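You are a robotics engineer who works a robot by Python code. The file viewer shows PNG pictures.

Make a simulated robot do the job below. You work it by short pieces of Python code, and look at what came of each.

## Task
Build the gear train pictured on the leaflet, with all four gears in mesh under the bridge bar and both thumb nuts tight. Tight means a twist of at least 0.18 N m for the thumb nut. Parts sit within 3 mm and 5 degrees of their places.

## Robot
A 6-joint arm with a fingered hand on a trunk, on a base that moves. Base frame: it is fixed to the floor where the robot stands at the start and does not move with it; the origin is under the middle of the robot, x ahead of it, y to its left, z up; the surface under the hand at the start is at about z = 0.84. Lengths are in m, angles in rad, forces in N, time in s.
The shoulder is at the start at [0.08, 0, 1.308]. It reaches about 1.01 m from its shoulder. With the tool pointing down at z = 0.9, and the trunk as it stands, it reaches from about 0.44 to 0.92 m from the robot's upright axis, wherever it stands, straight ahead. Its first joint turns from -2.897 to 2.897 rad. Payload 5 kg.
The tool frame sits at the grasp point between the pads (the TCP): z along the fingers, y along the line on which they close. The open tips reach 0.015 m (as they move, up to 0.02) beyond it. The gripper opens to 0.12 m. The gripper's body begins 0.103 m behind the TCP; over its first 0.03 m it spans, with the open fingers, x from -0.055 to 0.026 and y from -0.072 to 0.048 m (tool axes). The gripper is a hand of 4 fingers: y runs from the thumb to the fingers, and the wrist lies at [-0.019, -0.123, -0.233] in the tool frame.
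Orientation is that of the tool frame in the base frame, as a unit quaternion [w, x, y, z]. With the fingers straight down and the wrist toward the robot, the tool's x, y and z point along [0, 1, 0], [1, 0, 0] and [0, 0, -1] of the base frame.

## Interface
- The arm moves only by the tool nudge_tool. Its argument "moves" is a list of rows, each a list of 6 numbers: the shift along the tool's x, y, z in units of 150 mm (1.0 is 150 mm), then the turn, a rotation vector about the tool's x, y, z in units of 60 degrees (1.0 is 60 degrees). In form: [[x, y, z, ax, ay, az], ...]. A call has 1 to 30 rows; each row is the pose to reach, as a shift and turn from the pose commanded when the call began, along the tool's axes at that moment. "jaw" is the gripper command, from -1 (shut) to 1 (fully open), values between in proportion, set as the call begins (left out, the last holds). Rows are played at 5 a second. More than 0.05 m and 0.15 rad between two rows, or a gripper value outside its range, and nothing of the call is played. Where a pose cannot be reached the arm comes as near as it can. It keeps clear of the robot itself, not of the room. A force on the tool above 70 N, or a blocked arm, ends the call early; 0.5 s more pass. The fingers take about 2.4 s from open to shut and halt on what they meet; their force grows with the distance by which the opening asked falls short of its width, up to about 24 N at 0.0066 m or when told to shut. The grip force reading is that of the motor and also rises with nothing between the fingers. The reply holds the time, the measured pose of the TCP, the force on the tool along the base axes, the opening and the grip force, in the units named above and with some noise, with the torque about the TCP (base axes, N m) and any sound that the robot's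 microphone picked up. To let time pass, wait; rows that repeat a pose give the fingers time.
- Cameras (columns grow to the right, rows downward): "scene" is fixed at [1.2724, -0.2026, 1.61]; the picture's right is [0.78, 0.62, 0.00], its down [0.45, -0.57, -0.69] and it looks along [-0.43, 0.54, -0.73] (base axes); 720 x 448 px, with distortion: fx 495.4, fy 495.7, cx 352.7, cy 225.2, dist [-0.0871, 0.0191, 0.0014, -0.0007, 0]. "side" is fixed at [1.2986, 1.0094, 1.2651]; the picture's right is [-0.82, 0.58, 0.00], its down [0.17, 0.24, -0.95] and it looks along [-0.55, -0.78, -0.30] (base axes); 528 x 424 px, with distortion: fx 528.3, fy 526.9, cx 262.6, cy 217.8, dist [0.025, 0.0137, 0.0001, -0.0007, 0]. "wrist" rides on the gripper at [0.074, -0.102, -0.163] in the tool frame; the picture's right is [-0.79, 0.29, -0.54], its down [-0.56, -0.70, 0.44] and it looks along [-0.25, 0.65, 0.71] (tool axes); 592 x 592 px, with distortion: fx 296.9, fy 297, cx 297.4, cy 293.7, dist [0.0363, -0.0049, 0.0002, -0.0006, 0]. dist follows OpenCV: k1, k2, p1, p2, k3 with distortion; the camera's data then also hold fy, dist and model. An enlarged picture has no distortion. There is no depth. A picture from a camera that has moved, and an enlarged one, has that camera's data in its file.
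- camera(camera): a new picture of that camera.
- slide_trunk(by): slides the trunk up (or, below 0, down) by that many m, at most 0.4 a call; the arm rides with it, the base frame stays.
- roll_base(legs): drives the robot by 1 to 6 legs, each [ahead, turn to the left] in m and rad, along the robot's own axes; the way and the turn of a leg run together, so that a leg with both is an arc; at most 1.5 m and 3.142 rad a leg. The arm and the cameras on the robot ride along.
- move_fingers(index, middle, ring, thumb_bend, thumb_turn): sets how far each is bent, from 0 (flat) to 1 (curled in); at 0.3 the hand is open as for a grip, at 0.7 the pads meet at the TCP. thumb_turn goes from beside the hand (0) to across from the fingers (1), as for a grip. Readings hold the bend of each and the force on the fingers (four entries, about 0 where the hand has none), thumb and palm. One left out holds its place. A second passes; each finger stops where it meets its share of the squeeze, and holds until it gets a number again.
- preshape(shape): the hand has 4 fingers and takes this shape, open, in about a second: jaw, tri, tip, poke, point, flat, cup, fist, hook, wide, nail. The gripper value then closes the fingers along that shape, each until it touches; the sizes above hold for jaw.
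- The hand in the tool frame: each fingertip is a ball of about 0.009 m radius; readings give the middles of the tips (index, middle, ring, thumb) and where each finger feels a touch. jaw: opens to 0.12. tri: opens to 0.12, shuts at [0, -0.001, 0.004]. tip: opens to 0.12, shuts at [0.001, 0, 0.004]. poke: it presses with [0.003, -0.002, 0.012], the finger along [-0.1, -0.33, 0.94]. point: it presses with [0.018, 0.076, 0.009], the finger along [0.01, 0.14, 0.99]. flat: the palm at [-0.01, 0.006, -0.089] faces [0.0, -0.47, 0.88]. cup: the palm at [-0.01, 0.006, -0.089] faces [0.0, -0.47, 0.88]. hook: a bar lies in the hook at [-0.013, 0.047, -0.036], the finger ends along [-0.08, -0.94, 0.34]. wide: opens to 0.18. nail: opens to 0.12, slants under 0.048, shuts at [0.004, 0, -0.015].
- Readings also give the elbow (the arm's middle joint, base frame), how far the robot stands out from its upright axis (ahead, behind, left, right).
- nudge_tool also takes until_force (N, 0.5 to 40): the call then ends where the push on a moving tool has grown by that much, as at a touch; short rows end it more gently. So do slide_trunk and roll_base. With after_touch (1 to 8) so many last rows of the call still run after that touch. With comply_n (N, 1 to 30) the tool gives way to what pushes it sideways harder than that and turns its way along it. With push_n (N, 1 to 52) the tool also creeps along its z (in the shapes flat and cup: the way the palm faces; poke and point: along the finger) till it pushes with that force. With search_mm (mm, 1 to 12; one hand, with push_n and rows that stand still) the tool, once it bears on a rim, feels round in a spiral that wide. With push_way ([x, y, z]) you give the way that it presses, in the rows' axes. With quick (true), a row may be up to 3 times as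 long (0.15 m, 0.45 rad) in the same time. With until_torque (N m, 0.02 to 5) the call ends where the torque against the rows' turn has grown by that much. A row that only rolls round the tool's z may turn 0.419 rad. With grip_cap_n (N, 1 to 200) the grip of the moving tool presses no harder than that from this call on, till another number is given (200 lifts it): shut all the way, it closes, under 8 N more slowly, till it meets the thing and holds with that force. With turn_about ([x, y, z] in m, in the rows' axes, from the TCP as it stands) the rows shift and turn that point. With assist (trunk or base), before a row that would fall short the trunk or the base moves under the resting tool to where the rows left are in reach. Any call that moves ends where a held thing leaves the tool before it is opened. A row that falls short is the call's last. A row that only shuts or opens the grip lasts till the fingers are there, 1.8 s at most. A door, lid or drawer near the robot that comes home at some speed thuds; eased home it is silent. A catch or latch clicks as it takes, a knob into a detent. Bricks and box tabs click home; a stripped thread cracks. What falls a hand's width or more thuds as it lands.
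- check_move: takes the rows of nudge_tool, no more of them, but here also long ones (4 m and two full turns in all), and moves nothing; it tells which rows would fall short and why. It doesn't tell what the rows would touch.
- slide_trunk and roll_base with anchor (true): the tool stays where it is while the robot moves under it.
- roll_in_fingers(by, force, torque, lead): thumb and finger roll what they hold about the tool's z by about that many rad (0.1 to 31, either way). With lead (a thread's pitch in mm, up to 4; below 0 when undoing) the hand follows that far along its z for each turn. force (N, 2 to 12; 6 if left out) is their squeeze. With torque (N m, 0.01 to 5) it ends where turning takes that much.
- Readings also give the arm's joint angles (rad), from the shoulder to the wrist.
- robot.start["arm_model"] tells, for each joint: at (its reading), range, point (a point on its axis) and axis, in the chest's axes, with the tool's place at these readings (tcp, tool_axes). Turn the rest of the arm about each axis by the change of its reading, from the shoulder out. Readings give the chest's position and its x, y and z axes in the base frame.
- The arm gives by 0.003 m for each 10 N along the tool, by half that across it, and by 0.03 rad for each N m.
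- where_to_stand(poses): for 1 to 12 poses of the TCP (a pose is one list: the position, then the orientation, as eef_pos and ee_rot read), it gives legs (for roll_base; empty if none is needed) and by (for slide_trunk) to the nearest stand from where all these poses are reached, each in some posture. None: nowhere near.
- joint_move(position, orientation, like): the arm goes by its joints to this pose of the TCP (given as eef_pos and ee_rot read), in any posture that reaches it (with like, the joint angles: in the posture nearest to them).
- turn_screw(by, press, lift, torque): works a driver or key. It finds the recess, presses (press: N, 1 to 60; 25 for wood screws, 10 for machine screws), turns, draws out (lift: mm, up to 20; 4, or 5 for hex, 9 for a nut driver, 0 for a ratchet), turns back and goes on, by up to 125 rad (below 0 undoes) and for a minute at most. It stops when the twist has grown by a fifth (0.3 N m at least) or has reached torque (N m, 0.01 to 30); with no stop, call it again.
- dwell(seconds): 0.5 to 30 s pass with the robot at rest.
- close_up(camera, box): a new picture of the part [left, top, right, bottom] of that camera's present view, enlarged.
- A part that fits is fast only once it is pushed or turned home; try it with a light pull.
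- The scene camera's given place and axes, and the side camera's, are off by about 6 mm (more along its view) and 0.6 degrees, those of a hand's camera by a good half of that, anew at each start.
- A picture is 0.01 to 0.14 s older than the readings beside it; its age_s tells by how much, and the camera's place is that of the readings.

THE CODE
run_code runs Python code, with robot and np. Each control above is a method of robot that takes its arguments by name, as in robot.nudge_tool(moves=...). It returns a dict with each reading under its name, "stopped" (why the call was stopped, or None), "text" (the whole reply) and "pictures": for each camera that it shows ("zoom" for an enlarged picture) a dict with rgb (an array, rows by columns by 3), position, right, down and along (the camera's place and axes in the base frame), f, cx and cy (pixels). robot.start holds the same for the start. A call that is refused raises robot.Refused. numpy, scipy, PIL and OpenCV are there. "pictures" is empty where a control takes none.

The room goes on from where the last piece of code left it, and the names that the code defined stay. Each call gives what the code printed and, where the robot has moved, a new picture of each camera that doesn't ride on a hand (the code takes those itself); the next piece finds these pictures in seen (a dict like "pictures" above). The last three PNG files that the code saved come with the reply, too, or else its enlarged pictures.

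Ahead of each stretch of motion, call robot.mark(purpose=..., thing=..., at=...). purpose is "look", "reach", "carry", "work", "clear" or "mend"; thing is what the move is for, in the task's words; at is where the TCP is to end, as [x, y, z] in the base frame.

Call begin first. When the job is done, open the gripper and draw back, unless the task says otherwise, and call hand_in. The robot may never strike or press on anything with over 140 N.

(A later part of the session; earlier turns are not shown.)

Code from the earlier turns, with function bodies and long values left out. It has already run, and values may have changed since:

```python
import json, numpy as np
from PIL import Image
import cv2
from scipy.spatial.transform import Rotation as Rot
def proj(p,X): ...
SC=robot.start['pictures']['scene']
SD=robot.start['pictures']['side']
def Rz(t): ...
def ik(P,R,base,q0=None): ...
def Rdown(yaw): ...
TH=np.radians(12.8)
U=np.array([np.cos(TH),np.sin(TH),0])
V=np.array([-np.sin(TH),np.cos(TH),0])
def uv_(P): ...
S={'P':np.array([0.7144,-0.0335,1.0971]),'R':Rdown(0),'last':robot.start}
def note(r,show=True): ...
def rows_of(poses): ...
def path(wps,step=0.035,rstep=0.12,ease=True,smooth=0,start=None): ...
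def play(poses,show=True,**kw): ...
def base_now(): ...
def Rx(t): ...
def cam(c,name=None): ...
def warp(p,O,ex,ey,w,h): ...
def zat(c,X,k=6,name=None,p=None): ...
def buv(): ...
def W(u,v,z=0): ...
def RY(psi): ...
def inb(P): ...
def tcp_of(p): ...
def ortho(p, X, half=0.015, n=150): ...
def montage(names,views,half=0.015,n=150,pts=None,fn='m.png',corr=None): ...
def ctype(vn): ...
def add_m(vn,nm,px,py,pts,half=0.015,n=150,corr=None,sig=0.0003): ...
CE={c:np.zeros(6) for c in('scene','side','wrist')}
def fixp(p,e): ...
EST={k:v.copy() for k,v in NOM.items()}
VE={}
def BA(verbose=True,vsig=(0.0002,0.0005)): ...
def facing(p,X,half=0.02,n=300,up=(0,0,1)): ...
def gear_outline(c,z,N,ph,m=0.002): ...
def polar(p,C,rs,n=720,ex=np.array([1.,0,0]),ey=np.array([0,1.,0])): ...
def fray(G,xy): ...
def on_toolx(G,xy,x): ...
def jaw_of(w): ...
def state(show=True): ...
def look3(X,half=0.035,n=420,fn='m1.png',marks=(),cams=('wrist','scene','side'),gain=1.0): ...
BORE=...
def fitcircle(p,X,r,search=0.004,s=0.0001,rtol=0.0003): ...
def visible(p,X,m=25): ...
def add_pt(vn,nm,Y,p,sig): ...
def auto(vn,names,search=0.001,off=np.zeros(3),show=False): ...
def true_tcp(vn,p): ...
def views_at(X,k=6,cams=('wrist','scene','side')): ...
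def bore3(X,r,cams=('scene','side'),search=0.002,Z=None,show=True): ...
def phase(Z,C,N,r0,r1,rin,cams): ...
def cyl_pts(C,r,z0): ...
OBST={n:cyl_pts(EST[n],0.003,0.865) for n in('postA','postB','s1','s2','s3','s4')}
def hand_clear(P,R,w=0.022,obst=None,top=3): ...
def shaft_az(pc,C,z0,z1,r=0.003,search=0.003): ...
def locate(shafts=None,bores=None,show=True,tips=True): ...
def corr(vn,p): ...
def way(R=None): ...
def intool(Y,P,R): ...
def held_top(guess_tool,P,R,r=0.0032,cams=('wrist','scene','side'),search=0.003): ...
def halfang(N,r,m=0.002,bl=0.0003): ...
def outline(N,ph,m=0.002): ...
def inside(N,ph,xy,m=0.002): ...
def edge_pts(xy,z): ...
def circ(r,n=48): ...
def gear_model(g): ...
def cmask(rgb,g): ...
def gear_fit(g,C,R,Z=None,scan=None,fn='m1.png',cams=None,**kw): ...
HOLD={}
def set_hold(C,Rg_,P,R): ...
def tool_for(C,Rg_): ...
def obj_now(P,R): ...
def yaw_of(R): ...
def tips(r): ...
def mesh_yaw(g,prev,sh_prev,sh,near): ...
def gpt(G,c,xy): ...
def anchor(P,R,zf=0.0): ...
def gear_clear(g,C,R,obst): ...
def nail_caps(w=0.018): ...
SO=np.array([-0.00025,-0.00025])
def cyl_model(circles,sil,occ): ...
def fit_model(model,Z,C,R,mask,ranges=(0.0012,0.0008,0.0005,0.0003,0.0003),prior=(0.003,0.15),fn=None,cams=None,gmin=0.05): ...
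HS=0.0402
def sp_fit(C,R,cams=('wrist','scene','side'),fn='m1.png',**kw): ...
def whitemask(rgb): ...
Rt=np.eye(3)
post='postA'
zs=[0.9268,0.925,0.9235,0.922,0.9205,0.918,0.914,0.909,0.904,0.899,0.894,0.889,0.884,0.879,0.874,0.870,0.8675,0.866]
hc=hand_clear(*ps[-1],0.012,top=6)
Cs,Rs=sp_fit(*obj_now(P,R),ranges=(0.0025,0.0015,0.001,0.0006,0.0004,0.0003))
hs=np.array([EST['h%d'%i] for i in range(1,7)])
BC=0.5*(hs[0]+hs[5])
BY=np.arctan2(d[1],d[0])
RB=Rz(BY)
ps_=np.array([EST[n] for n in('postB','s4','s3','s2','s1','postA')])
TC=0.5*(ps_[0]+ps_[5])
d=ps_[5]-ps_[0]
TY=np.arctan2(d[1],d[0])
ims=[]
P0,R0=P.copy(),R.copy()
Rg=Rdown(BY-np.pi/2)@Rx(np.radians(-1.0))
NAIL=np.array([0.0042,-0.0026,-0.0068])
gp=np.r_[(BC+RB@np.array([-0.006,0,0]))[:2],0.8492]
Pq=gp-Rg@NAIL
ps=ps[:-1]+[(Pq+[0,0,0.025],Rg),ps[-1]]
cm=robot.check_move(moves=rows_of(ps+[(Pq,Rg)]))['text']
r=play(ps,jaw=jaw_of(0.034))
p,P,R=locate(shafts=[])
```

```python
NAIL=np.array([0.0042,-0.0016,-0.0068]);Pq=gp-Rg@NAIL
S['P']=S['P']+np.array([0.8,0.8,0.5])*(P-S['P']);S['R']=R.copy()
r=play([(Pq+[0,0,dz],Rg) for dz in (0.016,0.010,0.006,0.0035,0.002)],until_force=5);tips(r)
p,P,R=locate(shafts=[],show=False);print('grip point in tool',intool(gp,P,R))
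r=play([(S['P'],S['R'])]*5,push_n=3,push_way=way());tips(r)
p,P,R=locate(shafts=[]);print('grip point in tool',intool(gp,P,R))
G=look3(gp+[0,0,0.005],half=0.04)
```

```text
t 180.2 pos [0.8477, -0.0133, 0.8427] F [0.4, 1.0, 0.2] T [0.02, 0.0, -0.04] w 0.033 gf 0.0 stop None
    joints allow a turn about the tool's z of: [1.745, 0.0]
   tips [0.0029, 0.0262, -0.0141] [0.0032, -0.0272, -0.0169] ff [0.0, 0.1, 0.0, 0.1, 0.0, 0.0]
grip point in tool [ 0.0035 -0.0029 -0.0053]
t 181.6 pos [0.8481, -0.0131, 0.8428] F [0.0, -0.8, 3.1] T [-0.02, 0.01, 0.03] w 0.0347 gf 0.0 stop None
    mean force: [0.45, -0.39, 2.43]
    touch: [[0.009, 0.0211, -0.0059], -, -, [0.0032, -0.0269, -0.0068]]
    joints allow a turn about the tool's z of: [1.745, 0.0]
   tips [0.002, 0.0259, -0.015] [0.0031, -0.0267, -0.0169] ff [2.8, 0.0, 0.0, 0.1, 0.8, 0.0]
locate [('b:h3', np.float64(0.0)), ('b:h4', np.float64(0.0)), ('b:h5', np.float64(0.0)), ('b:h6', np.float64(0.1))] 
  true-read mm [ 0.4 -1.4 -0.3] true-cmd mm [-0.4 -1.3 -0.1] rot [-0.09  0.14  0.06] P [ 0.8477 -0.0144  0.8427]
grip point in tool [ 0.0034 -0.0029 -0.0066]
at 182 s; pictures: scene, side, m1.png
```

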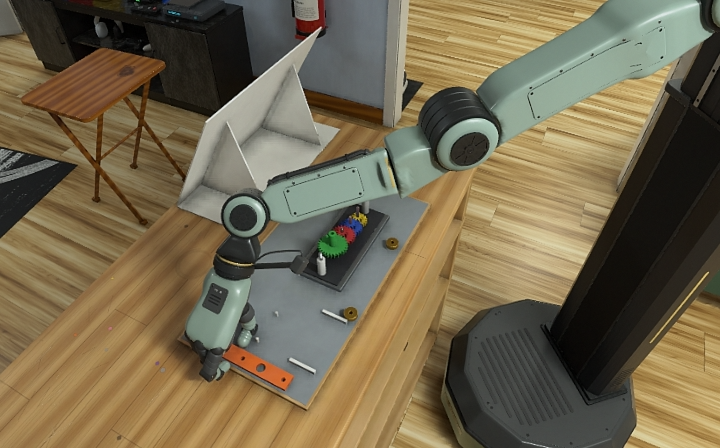

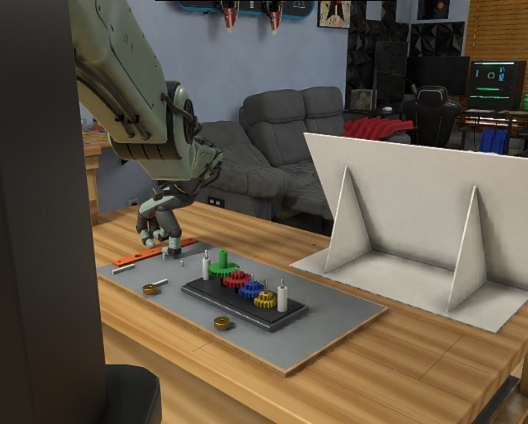

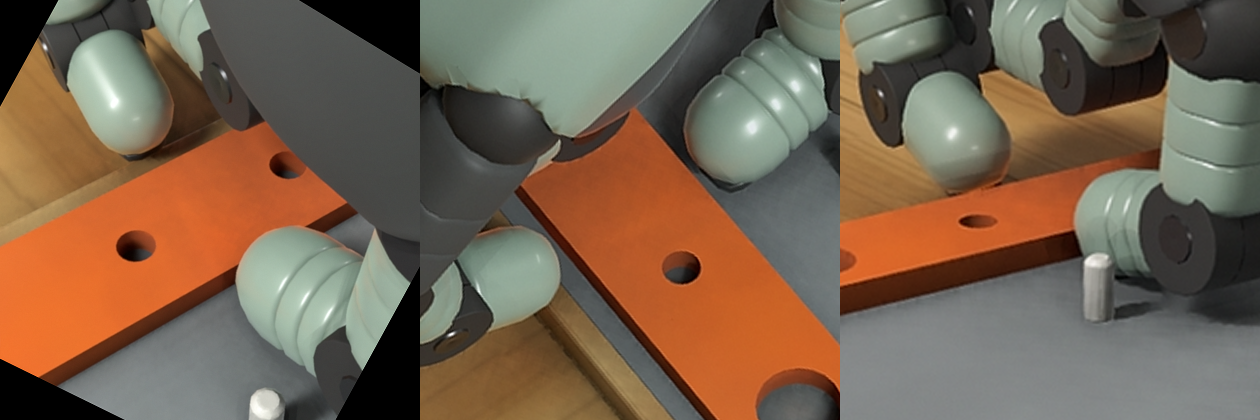

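```python
r=play([(S['P'],S['R'])]*6,push_n=3,push_way=way(),jaw=-1,grip_cap_n=12);tips(r)
HB=0.0061;HX=np.array([-92.7,-56.5,-24.4,10.6,47.6,92.7])/1000
def bar_model():
    L,Wd=0.1042,0.014;xs=np.linspace(-L,L,105);ys=np.linspace(-Wd,Wd,15)
    rect=np.vstack([np.c_[xs[:-1],np.full(104,-Wd)],np.c_[np.full(14,L),ys[:-1]],np.c_[xs[::-1][:-1],np.full(104,Wd)],np.c_[np.full(14,-L),ys[::-1][:-1]]])
    E=[edge_pts(rect,HB),edge_pts(rect,0)]+[edge_pts(circ(0.00805 if i==4 else 0.0036,48 if i==4 else 32)+[x,0],HB) for i,x in enumerate(HX)]
    occ=lambda X:(X[...,2]>0)&(X[...,2]<HB)&(abs(X[...,0])<L)&(abs(X[...,1])<Wd)
    return np.vstack([e[0] for e in E]),np.vstack([e[1] for e in E]),occ
MBAR=bar_model()
def bar_views(C,R,cams=('wrist','scene','side')):
    out={}
    for c in cams:
        pp=cam('wrist') if c=='wrist' else {'scene':SC,'side':SD}[c]
        xs={'wrist':(0.03,0.08),'scene':(-0.06,0.06),'side':(-0.06,0.06)}[c]
        for i,x in enumerate(xs): out[c+'_%d'%i]=zat(c,C+R[:,0]*x,k=4.5 if c=='wrist' else 6,p=corr(c,pp))
    return out
_corr=corr
def corr(vn,p):
    vn=vn.split('_')[0];return fixp(p,CE[ctype(vn)]+VE.get('cur' if vn=='wrist' else vn,np.zeros(6)))
def bar_fit(C,R,cams=('wrist','scene','side'),fn='m1.png',ranges=(0.002,0.0012,0.0008,0.0005,0.0003),prior=(0.003,0.05)):
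    Z=bar_views(C,R,cams);C,R,info=fit_model(MBAR,Z,C,R,lambda im:cmask(im,'bar'),ranges=ranges,prior=prior)
    print('bar bottom',C,uv_(C),'heading',round(np.degrees(yaw_of(R)-TH),2),'pitch (big end up)',round(np.degrees(R[2,0]),2),'roll',round(np.degrees(R[2,1]),2),info)
    if fn:
        ims=[]
        for c,z in Z.items():
            pc=corr(c,z);im=pc['rgb'].copy();X=MBAR[0];X=X[X[:,2]>0.001]
            for a in proj(pc,C+X@R.T): cv2.circle(im,(int(round(a[0])),int(round(a[1]))),1,(255,255,0),-1)
            ims.append(cv2.resize(im,(int(im.shape[1]*330/im.shape[0]),330),interpolation=cv2.INTER_AREA))
        rows=[np.hstack(ims[i::2]) for i in (0,1)];Image.fromarray(np.vstack(rows)).save(fn)
    return C,R
VE['cur']=VE['cur']*0.5
Cbar,Rbar=bar_fit(np.r_[BC[:2],0.8492],RB,cams=('scene','side'),fn=None)
for i,x in enumerate(HX): EST['b%d'%(i+1)]=Cbar+Rbar@np.array([x,0,HB]);BORE['b%d'%(i+1)]=0.00805 if i==4 else 0.0036
p,P,R=locate(shafts=[],bores=['b3','b4','b5','b6'])
Cbar,Rbar=bar_fit(Cbar,Rbar);print('bar in tool',intool(Cbar,P,R))
G=look3(gp+[0,0,0.005],half=0.04,fn='m2.png')
```

```text
t 183.3 pos [0.8477, -0.0126, 0.8433] F [0.0, 0.6, 3.5] T [-0.01, -0.03, -0.06] w 0.0222 gf 9.9 stop None
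    mean force: [0.44, -0.72, 3.24]
    touch: [[0.0034, 0.013, -0.0084], -, -, [0.0008, -0.0145, -0.0099]]
    joints allow a turn about the tool's z of: [1.745, 0.0]
   tips [0.0042, 0.019, -0.0149] [0.0031, -0.0216, -0.0155] ff [7.0, 0.0, 0.1, 0.0, 7.5, 0.0]
bar bottom [ 0.8565 -0.0095  0.8492] [ 0.8331 -0.199 ] heading -1.61 pitch (big end up) -0.0 roll 0.3 {'n': {'scene_0': 215, 'scene_1': 328, 'side_0': 290, 'side_1': 314}, 'med': 0.001, 'sd': array([0.04, 0.03, 0.03, 0.13, 0.03, 0.03])}
locate [('b:b3', np.float64(0.1)), ('b:b4', np.float64(0.0)), ('b:b5', np.float64(0.1)), ('b:b6', np.float64(0.1))] 
  true-read mm [ 0.5 -1.6 -0.5] true-cmd mm [-0.3 -1.5 -0.4] rot [-0.12  0.03  0.02] P [ 0.8474 -0.0141  0.8429]
bar bottom [ 0.8565 -0.0095  0.8492] [ 0.8331 -0.199 ] heading -1.59 pitch (big end up) -0.02 roll 0.15 {'n': {'wrist_0': 168, 'wrist_1': 167, 'scene_0': 217, 'scene_1': 330, 'side_0': 293, 'side_1': 316}, 'med': 0.005, 'sd': array([0.03, 0.03, 0.02, 0.11, 0.03, 0.03])}
bar in tool [ 0.0098 -0.0027 -0.0064]
at 183 s; pictures: scene, side, m1.png, m2.png
```

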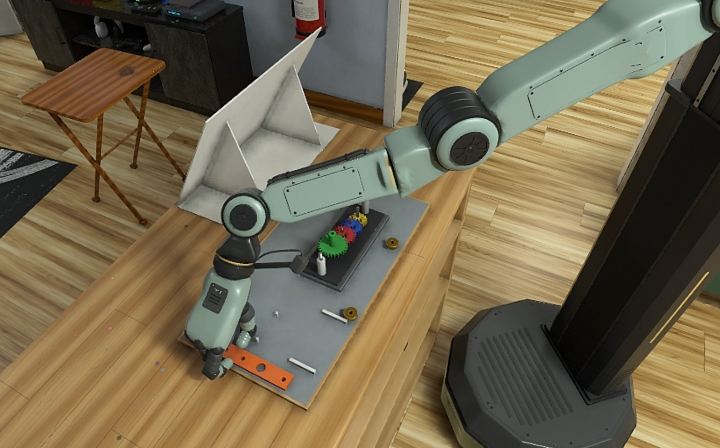

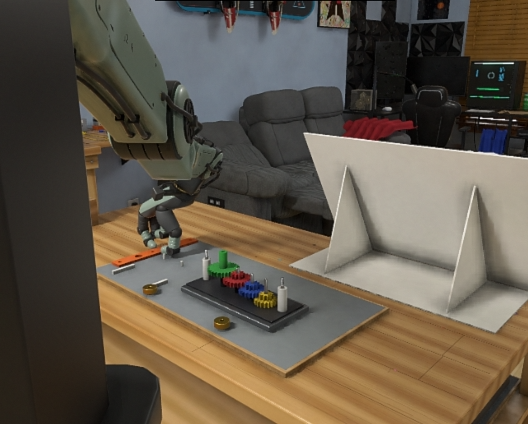

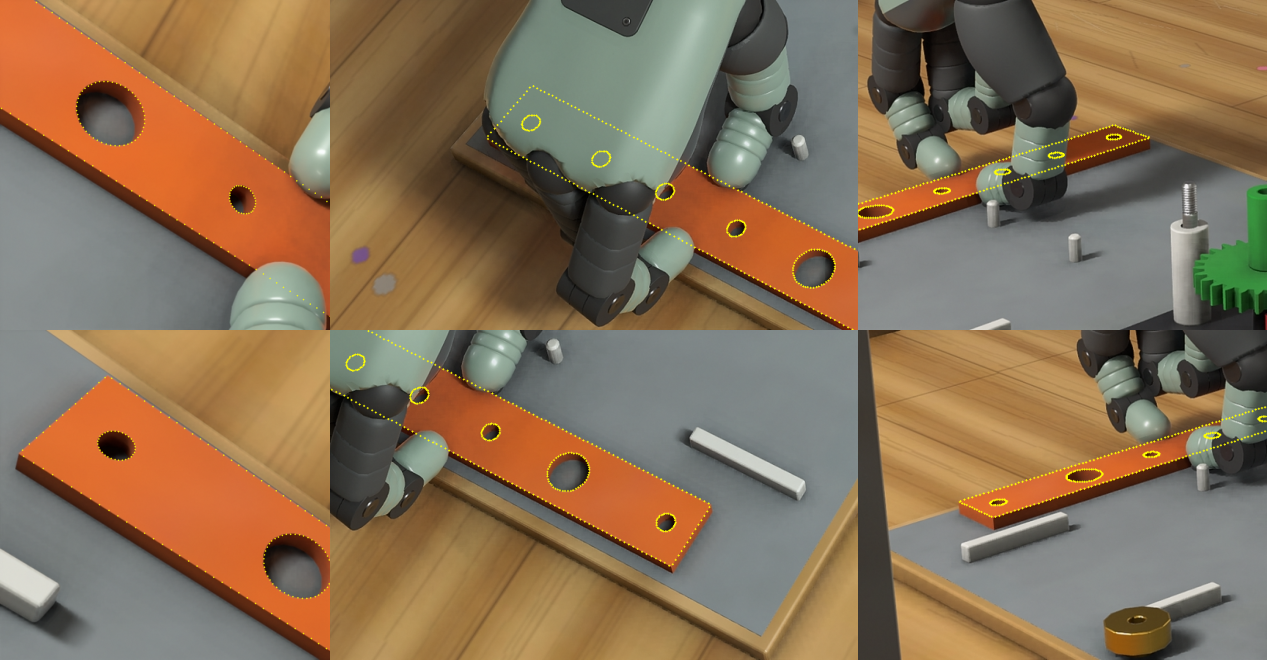

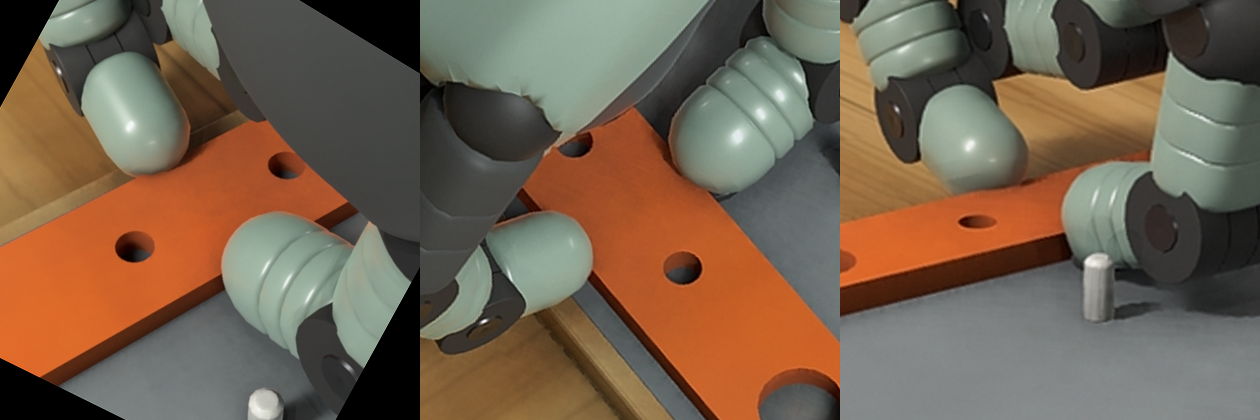

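```python
set_hold(Cbar,Rbar,P,R);anchor(P,R,1.0)
TGT=np.r_[TC[:2]+SO,0.9052];RT=Rz(TY)
robot.mark(purpose='carry',thing='bridge bar',at=tool_for(TGT,RT)[0].tolist())
Pn,Rn=S['P'].copy(),S['R'].copy()
r=play([(Pn+[0,0,dz],Rn) for dz in (0.002,0.006,0.011,0.015,0.016)]);tips(r)
def held_fit(fit,shafts,bores,**kw):
    p,P,R=locate(shafts=shafts,bores=bores,show=False);C,Ro=fit(*obj_now(P,R),**kw)
    print('in tool',intool(C,P,R),'in-hand turn',np.degrees(Rot.from_matrix(R.T@Ro@HOLD['R'].T).as_rotvec()).round(2),'true-cmd',((P-S['P'])*1000).round(1));return P,R,C,Ro
p=cam('wrist');P,R=tcp_of(fixp(p,VE['cur']))
Cbar,Rbar=bar_fit(*obj_now(P,R),ranges=(0.004,0.003,0.002,0.0012,0.0008,0.0005,0.0003),cams=('scene','side'),prior=(0.003,0.1))
print('bar in tool',intool(Cbar,P,R))
G=look3(Cbar+[0,0,0.005],half=0.04,fn='m2.png')
```

```text
t 184.5 pos [0.8477, -0.0127, 0.8565] F [0.1, -0.5, -0.2] T [-0.01, 0.01, 0.02] w 0.0216 gf 12.0 stop None
    touch: [[0.0005, 0.0138, -0.0092], -, -, [-0.0001, -0.0152, -0.0091]]
    joints allow a turn about the tool's z of: [1.745, 0.0]
   tips [0.0042, 0.019, -0.0149] [0.0031, -0.0216, -0.0155] ff [9.5, 0.0, 0.0, 0.0, 9.5, 0.0]
bar bottom [ 0.8562 -0.0094  0.8619] [ 0.8329 -0.1988] heading -1.57 pitch (big end up) -2.54 roll -0.79 {'n': {'scene_0': 216, 'scene_1': 330, 'side_0': 294, 'side_1': 317}, 'med': 0.001, 'sd': array([0.03, 0.03, 0.02, 0.1 , 0.03, 0.03])}
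bar in tool [ 0.0097 -0.0029 -0.0059]
at 185 s; pictures: scene, side, m1.png, m2.png
```

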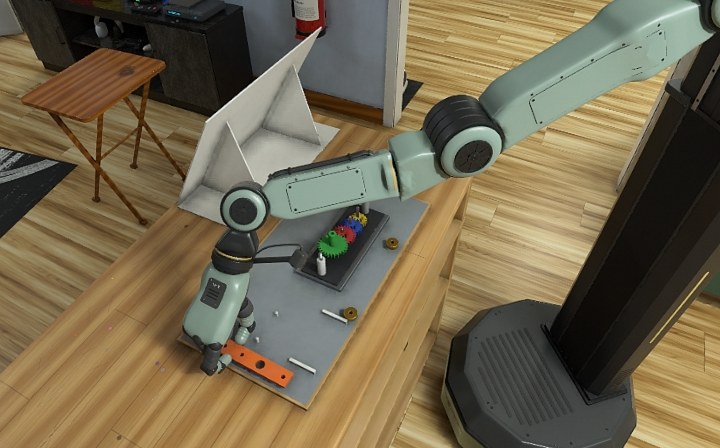

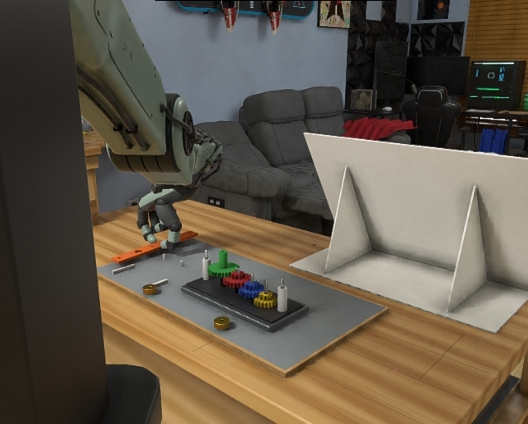

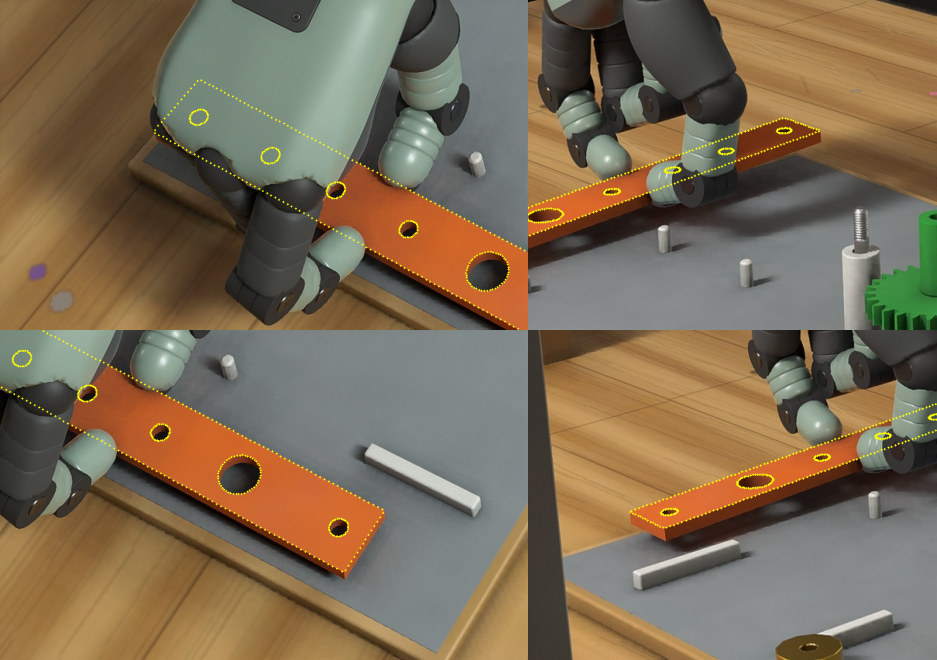

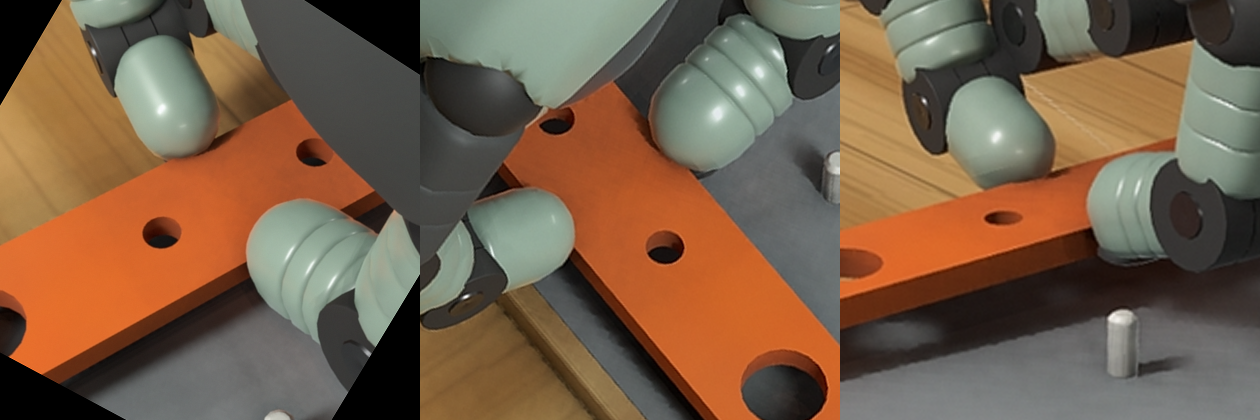

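```python
set_hold(Cbar,Rbar,P,R);Pn,Rn=S['P'].copy(),S['R'].copy()
r=play([(Pn+[0,0,dz],Rn) for dz in (0.002,0.005,0.008,0.011,0.013)]);tips(r)
p=cam('wrist');P,R=tcp_of(fixp(p,VE['cur']))
Cbar,Rbar=bar_fit(*obj_now(P,R),ranges=(0.004,0.003,0.002,0.0012,0.0008,0.0005,0.0003),cams=('scene','side'),prior=(0.003,0.1))
print('bar in tool',intool(Cbar,P,R),'in-hand turn',np.degrees(Rot.from_matrix(R.T@Rbar@HOLD['R'].T).as_rotvec()).round(2))
```

```text
t 185.8 pos [0.847, -0.013, 0.8687] F [0.3, -1.1, -0.2] T [0.0, 0.02, 0.0] w 0.0216 gf 12.1 stop None
    touch: [[-0.0006, 0.0129, -0.009], -, -, [0.0, -0.0154, -0.0091]]
    joints allow a turn about the tool's z of: [1.92, 0.0]
   tips [0.0042, 0.019, -0.0149] [0.0031, -0.0216, -0.0155] ff [9.6, 0.1, 0.1, 0.0, 9.4, 0.0]
bar bottom [ 0.8565 -0.0093  0.8749] [ 0.8331 -0.1989] heading -1.61 pitch (big end up) -2.68 roll -0.78 {'n': {'scene_0': 224, 'scene_1': 330, 'side_0': 292, 'side_1': 316}, 'med': 0.001, 'sd': array([0.03, 0.03, 0.02, 0.11, 0.03, 0.03])}
bar in tool [ 0.0097 -0.0041 -0.0062] in-hand turn [ 0.02 -0.03 -0.01]
at 186 s; pictures: scene, side, m1.png
```

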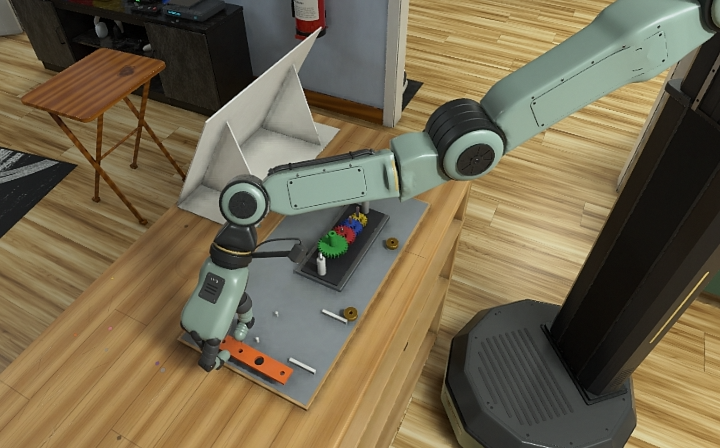

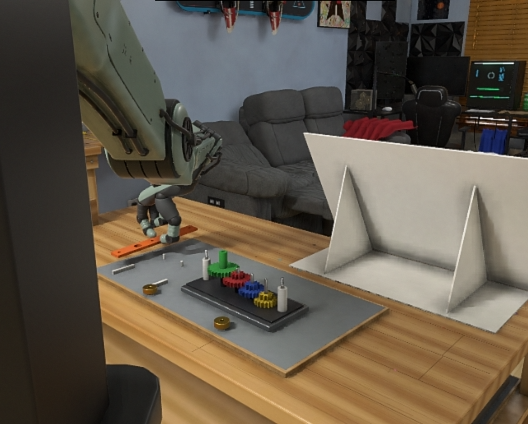

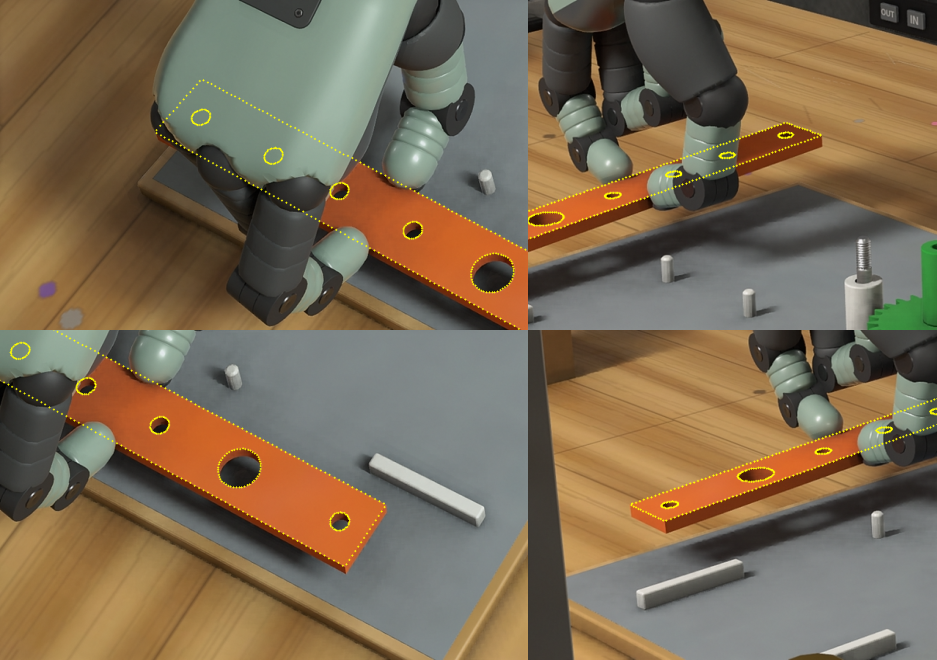

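```python
HOLD['c']=np.array([0.0097,-0.0029,-0.0061]);HOLD['R']=R.T@Rbar
C0,R0b=obj_now(S['P'],S['R']);y0=yaw_of(R0b);dy=(TY-y0+np.pi)%(2*np.pi)-np.pi;print(np.degrees(dy))
wp=[tool_for(W(0.845,-0.16,0.925),Rz(y0+0.28*dy)),tool_for(W(0.868,-0.05,0.953),Rz(y0+0.68*dy)),tool_for(np.r_[TGT[:2],0.95]-0.01*V,RT),tool_for(np.r_[TGT[:2],0.9365],RT)]
ps=path(wp,step=0.022,rstep=0.10,smooth=1.2);ps=ps[:-1]+[tool_for(np.r_[TGT[:2],0.938],RT),ps[-1],ps[-1]]
OBST['spA']=cyl_pts(np.r_[EST['postA'][:2],0.905],0.0075,0.865)
def bar_clear(C,R):
    out=[]
    for n in ('postA','postB','hub','spA'):
        L=(OBST[n]-C)@R;out.append((round(np.linalg.norm(np.maximum(abs(L-[0,0,0.003])-[0.1042,0.014,0.003],0),axis=1).min()*1000,1),n))
    return min(out)
print(len(ps),[bar_clear(*obj_now(*a))[0] for a in ps],max(ik(*a,base_now(),S['last']['joint angles'])[1] for a in ps))
r=play(ps);tips(r)
p,P,R=locate(shafts=['postA'],bores=['nut1','nut2']);Image.fromarray(p['rgb']).save('w.png')
Cbar,Rbar=bar_fit(*obj_now(P,R),ranges=(0.003,0.002,0.0012,0.0008,0.0005,0.0003))
def bar_err(C,R):
    for i,n in ((0,'postB'),(4,'s1'),(5,'postA')):
        h=C+R@np.array([HX[i],0,0]);print('  ',n,'hole off uv mm',(uv_(h-EST[n]-np.r_[SO,0])*1000).round(2),'z',h[2].round(4))
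print('bar in tool',intool(Cbar,P,R),'in-hand turn',np.degrees(Rot.from_matrix(R.T@Rbar@HOLD['R'].T).as_rotvec()).round(2));bar_err(Cbar,Rbar)
```

```text
-90.15116280359284
22 [np.float64(190.7), np.float64(183.6), np.float64(174.3), np.float64(163.4), np.float64(148.9), np.float64(130.6), np.float64(110.1), np.float64(90.1), np.float64(70.6), np.float64(53.9), np.float64(41.0), np.float64(33.1), np.float64(25.7), np.float64(20.9), np.float64(20.4), np.float64(20.0), np.float64(19.6), np.float64(16.4), np.float64(11.6), np.float64(7.0), np.float64(5.5), np.float64(5.5)] 6.107746083962018e-09
t 190.3 pos [0.8346, 0.3105, 0.93] F [-0.4, 1.1, 0.0] T [0.03, 0.02, 0.01] w 0.0214 gf 11.6 stop None
    touch: [[-0.0002, 0.0134, -0.0085], -, -, [0.0, -0.0145, -0.0094]]
    joints allow a turn about the tool's z of: [0.873, -1.92]
   tips [0.0042, 0.019, -0.0149] [0.0031, -0.0216, -0.0155] ff [9.3, 0.0, 0.0, 0.0, 9.3, 0.0]
locate [('a:postA', np.float64(0.1)), ('b:nut2', np.float64(0.1))] 
  true-read mm [-1.1  1.  -1.1] true-cmd mm [-0.2  2.7 -1.6] rot [ 0.02 -0.36 -0.15] P [0.8327 0.3121 0.9284]
bar bottom [0.8374 0.3034 0.9344] [0.8838 0.1103] heading -91.76 pitch (big end up) -2.69 roll 0.22 {'n': {'wrist_0': 144, 'wrist_1': 122, 'scene_0': 219, 'scene_1': 318, 'side_0': 264, 'side_1': 212}, 'med': 0.011, 'sd': array([0.03, 0.04, 0.03, 0.04, 0.12, 0.03])}
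bar in tool [ 0.0097 -0.003  -0.0056] in-hand turn [-0.14 -2.74 -0.12]
   postB hole off uv mm [0.49 2.44] z 0.9388
   s1 hole off uv mm [0.63 2.83] z 0.9322
   postA hole off uv mm [0.4  2.85] z 0.93
at 190 s; pictures: scene, side, w.png, m1.png
```

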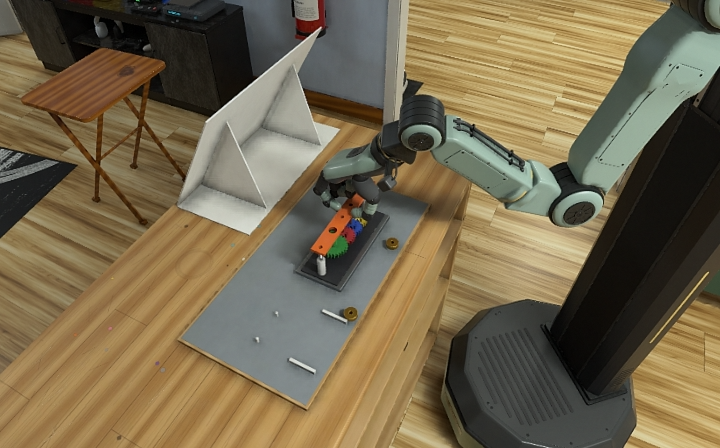

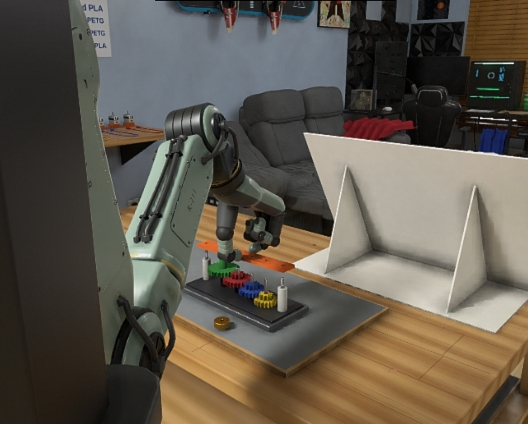

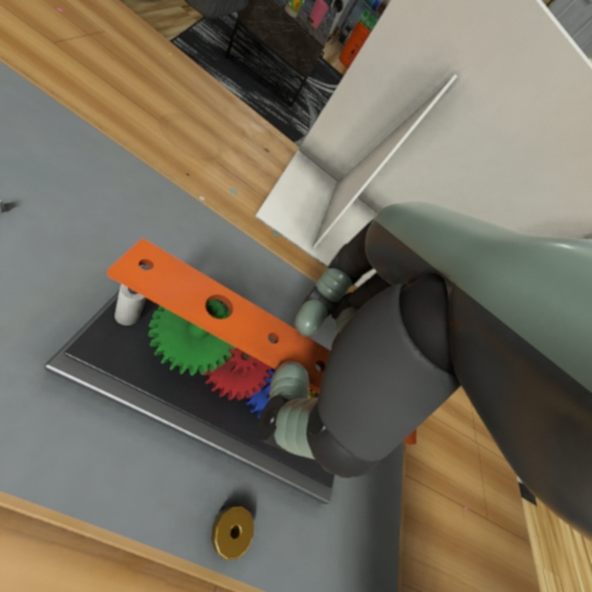

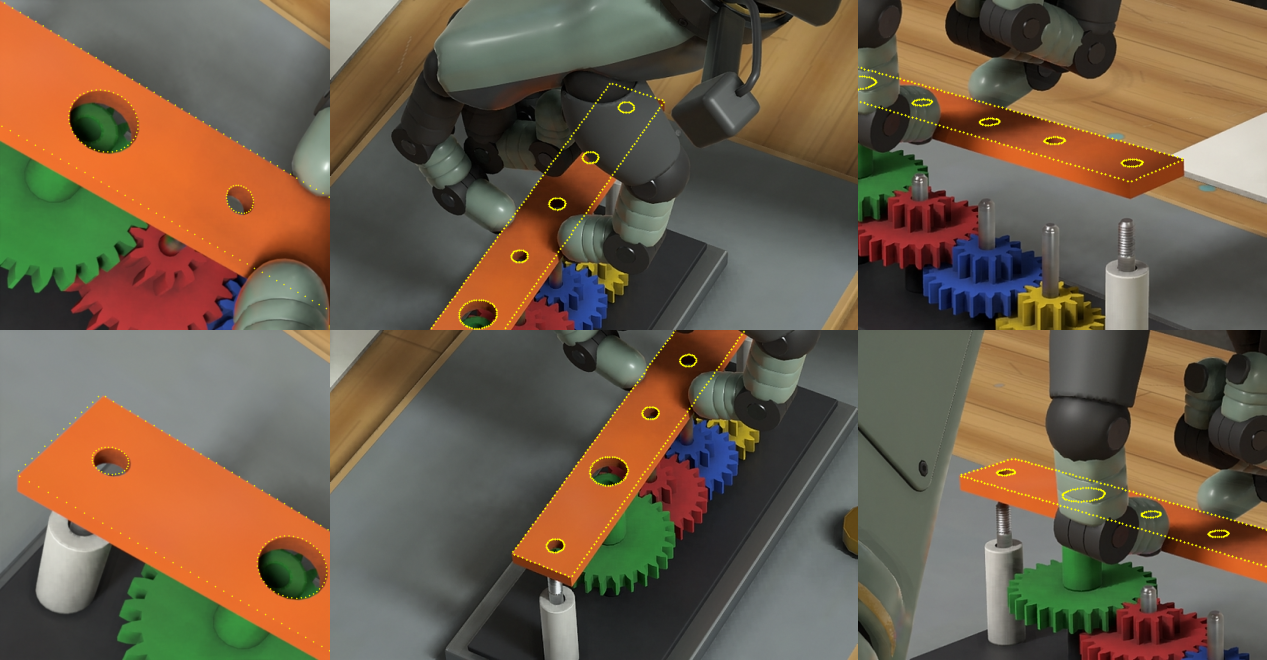

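```python
set_hold(Cbar,Rbar,P,R);S['P']=S['P']+np.array([0.8,0.8,0.6])*(P-S['P']);S['R']=R.copy()
ps=path([tool_for(np.r_[TGT[:2],0.9338],RT)],step=0.002,rstep=0.02,ease=False);r=play(ps+[ps[-1]]);tips(r)
p,P,R=locate(shafts=['postA'],bores=['nut1','nut2'])
Cbar,Rbar=bar_fit(*obj_now(P,R),ranges=(0.003,0.002,0.0012,0.0008,0.0005,0.0003))
print('bar in tool',intool(Cbar,P,R),'in-hand turn',np.degrees(Rot.from_matrix(R.T@Rbar@HOLD['R'].T).as_rotvec()).round(2));bar_err(Cbar,Rbar)
G=look3(EST['hub'],half=0.02,fn='m2.png',marks=[EST['hub']+np.c_[circ(0.0074,24),np.zeros(24)]])
```

```text
t 191.3 pos [0.8327, 0.3078, 0.9275] F [1.1, 0.2, -0.6] T [0.0, -0.01, 0.01] w 0.0214 gf 12.0 stop None
    touch: [[-0.0003, 0.0128, -0.0084], -, -, [0.0005, -0.0147, -0.0095]]
    joints allow a turn about the tool's z of: [0.873, -1.92]
   tips [0.0042, 0.019, -0.0149] [0.0031, -0.0216, -0.0155] ff [9.3, 0.0, 0.0, 0.1, 9.3, 0.1]
locate [('a:postA', np.float64(0.1)), ('b:nut2', np.float64(0.1))] 
  true-read mm [-0.5  0.2 -0.7] true-cmd mm [-0.3 -0.2 -0.2] rot [-0.06  0.53  0.1 ] P [0.8325 0.3088 0.9272]
bar bottom [0.837  0.3008 0.9329] [0.8829 0.1079] heading -91.69 pitch (big end up) -0.02 roll -0.68 {'n': {'wrist_0': 154, 'wrist_1': 150, 'scene_0': 244, 'scene_1': 318, 'side_0': 263, 'side_1': 210}, 'med': 0.002, 'sd': array([0.03, 0.03, 0.03, 0.03, 0.12, 0.03])}
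bar in tool [ 0.0092 -0.0028 -0.0049] in-hand turn [-0.15  0.03  0.06]
   postB hole off uv mm [-0.52  0.15] z 0.9329
   s1 hole off uv mm [-0.24  0.38] z 0.9329
   postA hole off uv mm [-0.43  0.35] z 0.9329
at 191 s; pictures: scene, side, m1.png, m2.png
```

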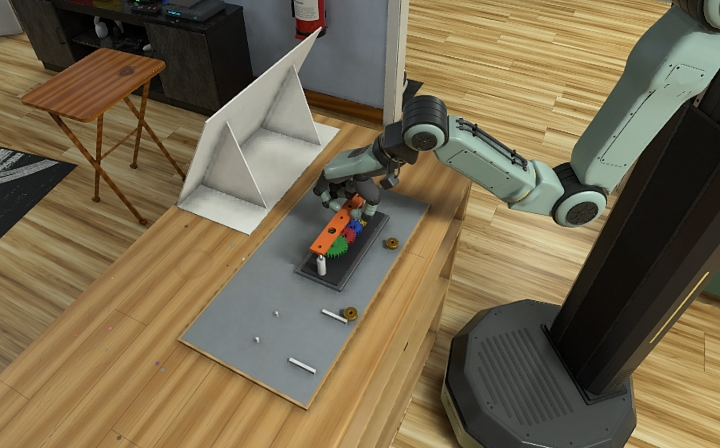

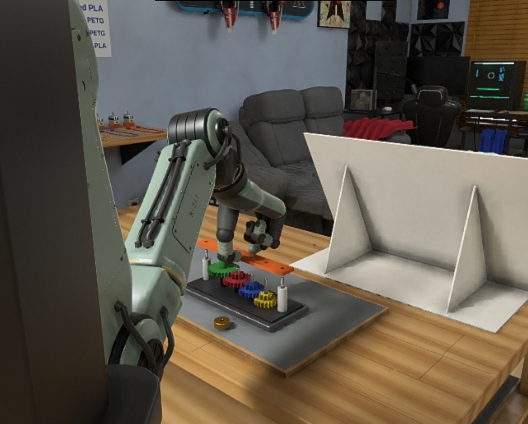

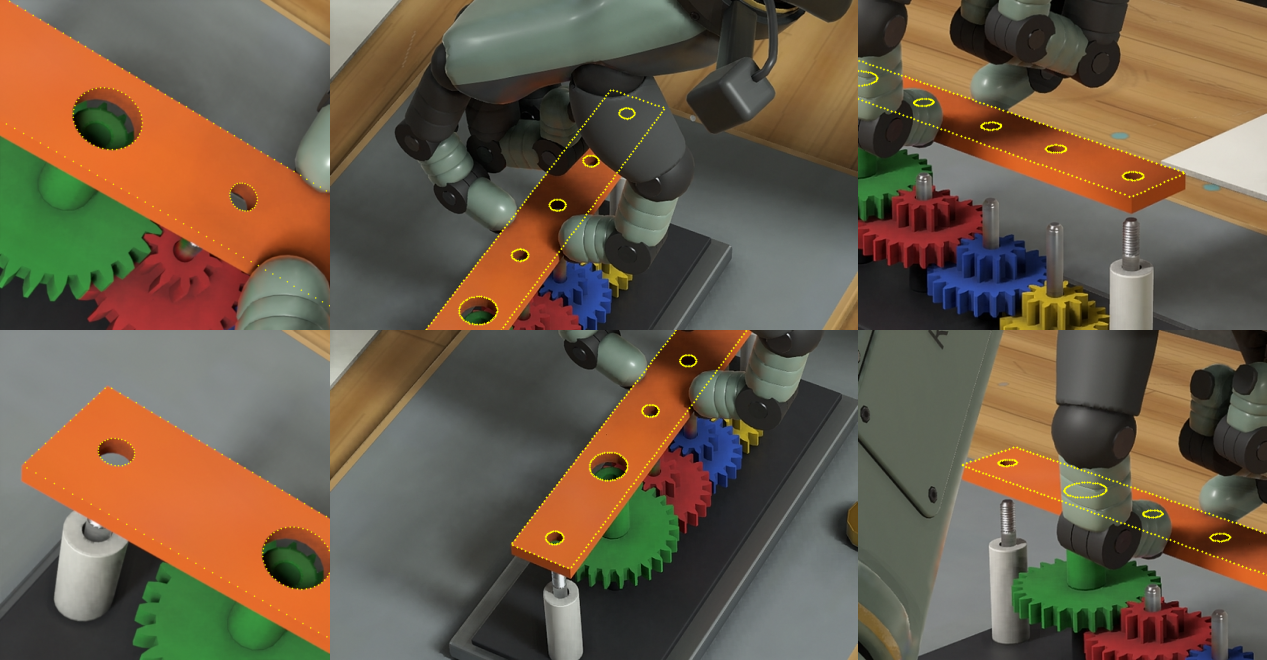

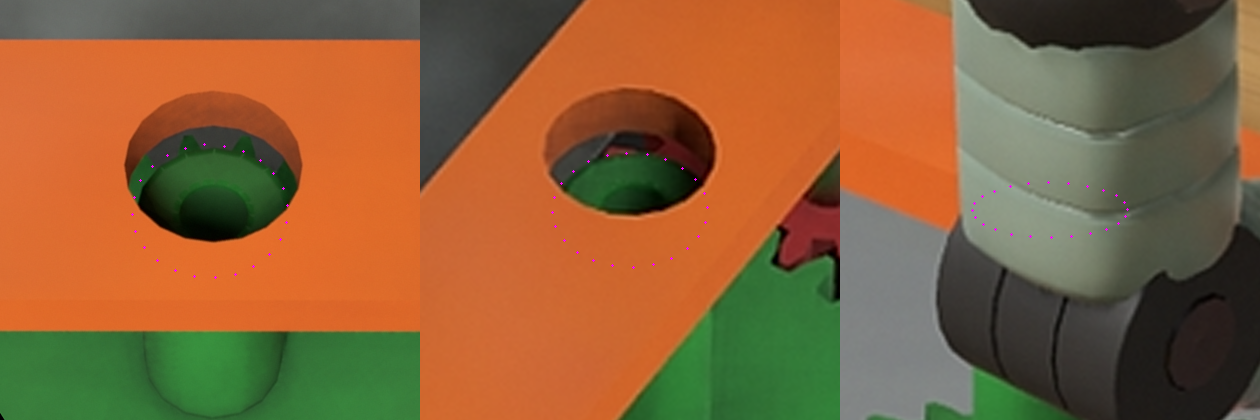

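```python
set_hold(Cbar,Rbar,P,R);S['P']=P.copy();S['R']=R.copy()
TG2=TGT[:2]+(0.0001*U+0.0002*V)[:2]
r=play([tool_for(np.r_[TG2,z],RT) for z in (0.9326,0.9315,0.9303,0.929,0.9278)],until_force=3);tips(r)
p,P,R=locate(shafts=['postA'],bores=['nut1','nut2'])
Cbar,Rbar=bar_fit(*obj_now(P,R),ranges=(0.003,0.002,0.0012,0.0008,0.0005,0.0003))
print('bar in tool',intool(Cbar,P,R),'in-hand turn',np.degrees(Rot.from_matrix(R.T@Rbar@HOLD['R'].T).as_rotvec()).round(2));bar_err(Cbar,Rbar)
```

```text
t 192.6 pos [0.8343, 0.3078, 0.9221] F [0.4, -0.5, -0.6] T [0.02, -0.02, -0.03] w 0.0214 gf 12.5 stop None
    touch: [[-0.0004, 0.0128, -0.0083], -, -, [0.0004, -0.0146, -0.0088]]
    joints allow a turn about the tool's z of: [0.873, -1.92]
   tips [0.0042, 0.019, -0.0149] [0.0031, -0.0216, -0.0155] ff [9.4, 0.0, 0.0, 0.0, 9.4, 0.0]
locate [('a:postA', np.float64(0.1)), ('b:nut2', np.float64(0.1))] 
  true-read mm [-1.6  0.9 -1.2] true-cmd mm [-1.1  1.4 -1.3] rot [-0.09 -0.32 -0.04] P [0.832  0.3103 0.9208]
bar bottom [0.8366 0.302  0.9276] [0.8827 0.1092] heading -91.75 pitch (big end up) 0.08 roll 0.34 {'n': {'wrist_0': 66, 'wrist_1': 61, 'scene_0': 236, 'scene_1': 312, 'side_0': 258, 'side_1': 206}, 'med': 0.041, 'sd': array([0.03, 0.04, 0.03, 0.04, 0.13, 0.03])}
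bar in tool [ 0.0096 -0.003  -0.006 ] in-hand turn [ 0.05 -0.08 -0.  ]
   postB hole off uv mm [-0.58  1.4 ] z 0.9275
   s1 hole off uv mm [-0.44  1.63] z 0.9277
   postA hole off uv mm [-0.67  1.6 ] z 0.9277
at 193 s; pictures: scene, side, m1.png
```

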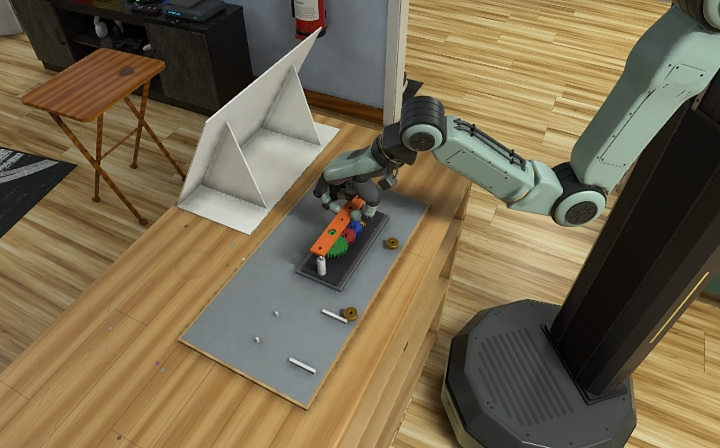

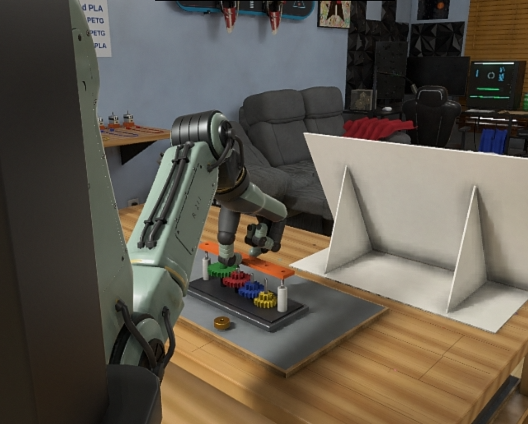

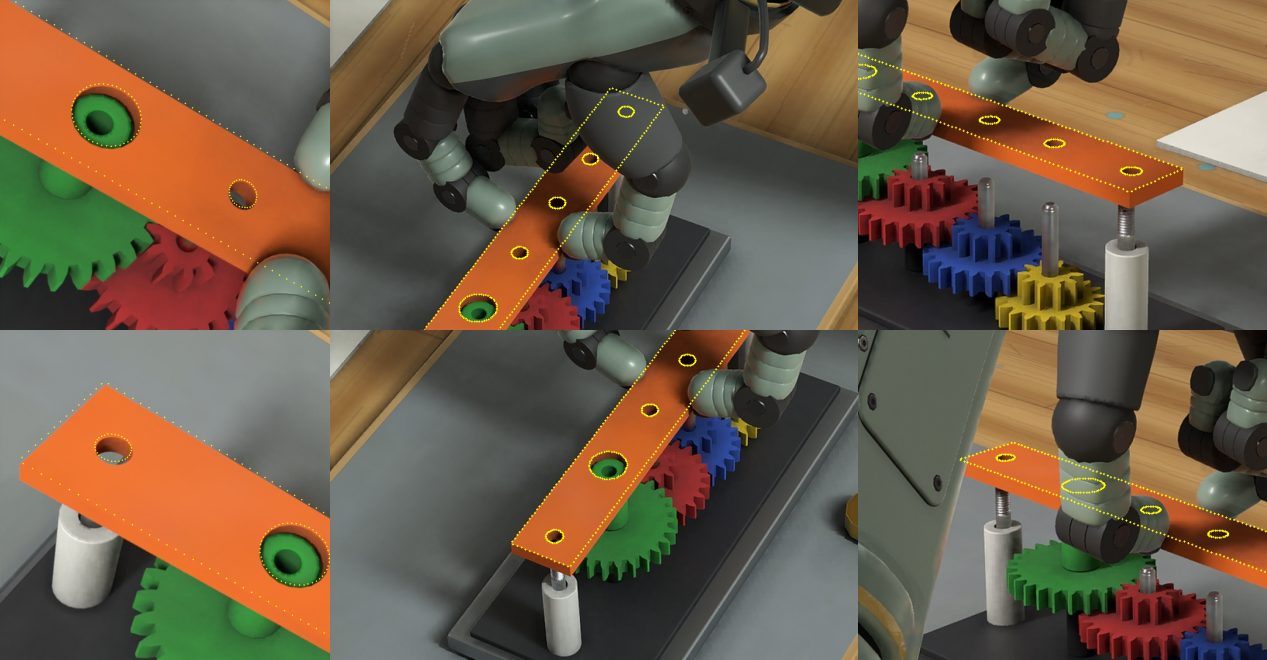

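```python
def bar_step(zs,gain=0.9,uf=4):
    global Cbar,Rbar
    dxy=gain*(TGT[:2]-Cbar[:2]);P0,R0=S['P'].copy(),S['R'].copy()
    dR=Rot.from_rotvec(0.7*Rot.from_matrix(RT@Rbar.T).as_rotvec()*[0,0,1]).as_matrix()
    r=play([(P0+np.r_[dxy,z-Cbar[2]],dR@R0) for z in zs],until_force=uf);tips(r)
    Cbar,Rbar=bar_fit(Cbar+S['P']-P0,Rbar,ranges=(0.003,0.002,0.0012,0.0008,0.0005,0.0003),cams=('scene','side'));bar_err(Cbar,Rbar)
    return r
Cbar,Rbar=bar_fit(Cbar,Rbar,cams=('scene','side'),fn=None);bar_err(Cbar,Rbar)
r=bar_step([0.9268,0.9255,0.924,0.9225,0.921,0.919,0.916,0.9135])
```

```text
bar bottom [0.8365 0.302  0.9276] [0.8827 0.1092] heading -91.77 pitch (big end up) 0.05 roll 0.35 {'n': {'scene_0': 240, 'scene_1': 312, 'side_0': 260, 'side_1': 209}, 'med': 0.0, 'sd': array([0.03, 0.04, 0.03, 0.04, 0.12, 0.03])}
   postB hole off uv mm [-0.6   1.41] z 0.9276
   s1 hole off uv mm [-0.51  1.64] z 0.9277
   postA hole off uv mm [-0.76  1.62] z 0.9277
t 195.1 pos [0.8371, 0.3072, 0.9108] F [-0.9, 0.0, 0.0] T [0.0, 0.02, -0.04] w 0.021 gf 12.0 stop stopped in row 8: the force on the tool changed by as much as was asked; the commanded pose now lies on the row's line, as far along as the tool got
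    touch: [[0.0001, 0.0127, -0.0083], -, -, [-0.0009, -0.0155, -0.0084]]
    joints allow a turn about the tool's z of: [0.873, -1.92]
    stopped in row 8: the force on the tool changed by as much as was asked; the commanded pose now lies on the row's line, as far along as the tool got
   tips [0.0037, 0.0193, -0.0138] [0.0029, -0.0227, -0.0165] ff [10.3, 0.0, 0.1, 0.0, 9.9, 0.0]
bar bottom [0.84   0.2984 0.9157] [0.8852 0.1049] heading -90.19 pitch (big end up) -0.65 roll 2.43 {'n': {'scene_0': 181, 'scene_1': 223, 'side_0': 87, 'side_1': 67}, 'med': 0.038, 'sd': array([0.07, 0.12, 0.09, 0.12, 0.26, 0.06])}
   postB hole off uv mm [-0.64 -2.85] z 0.9168
   s1 hole off uv mm [ 3.35 -2.68] z 0.9152
   postA hole off uv mm [ 4.35 -2.72] z 0.9147
at 195 s; pictures: scene, side, m1.png
```

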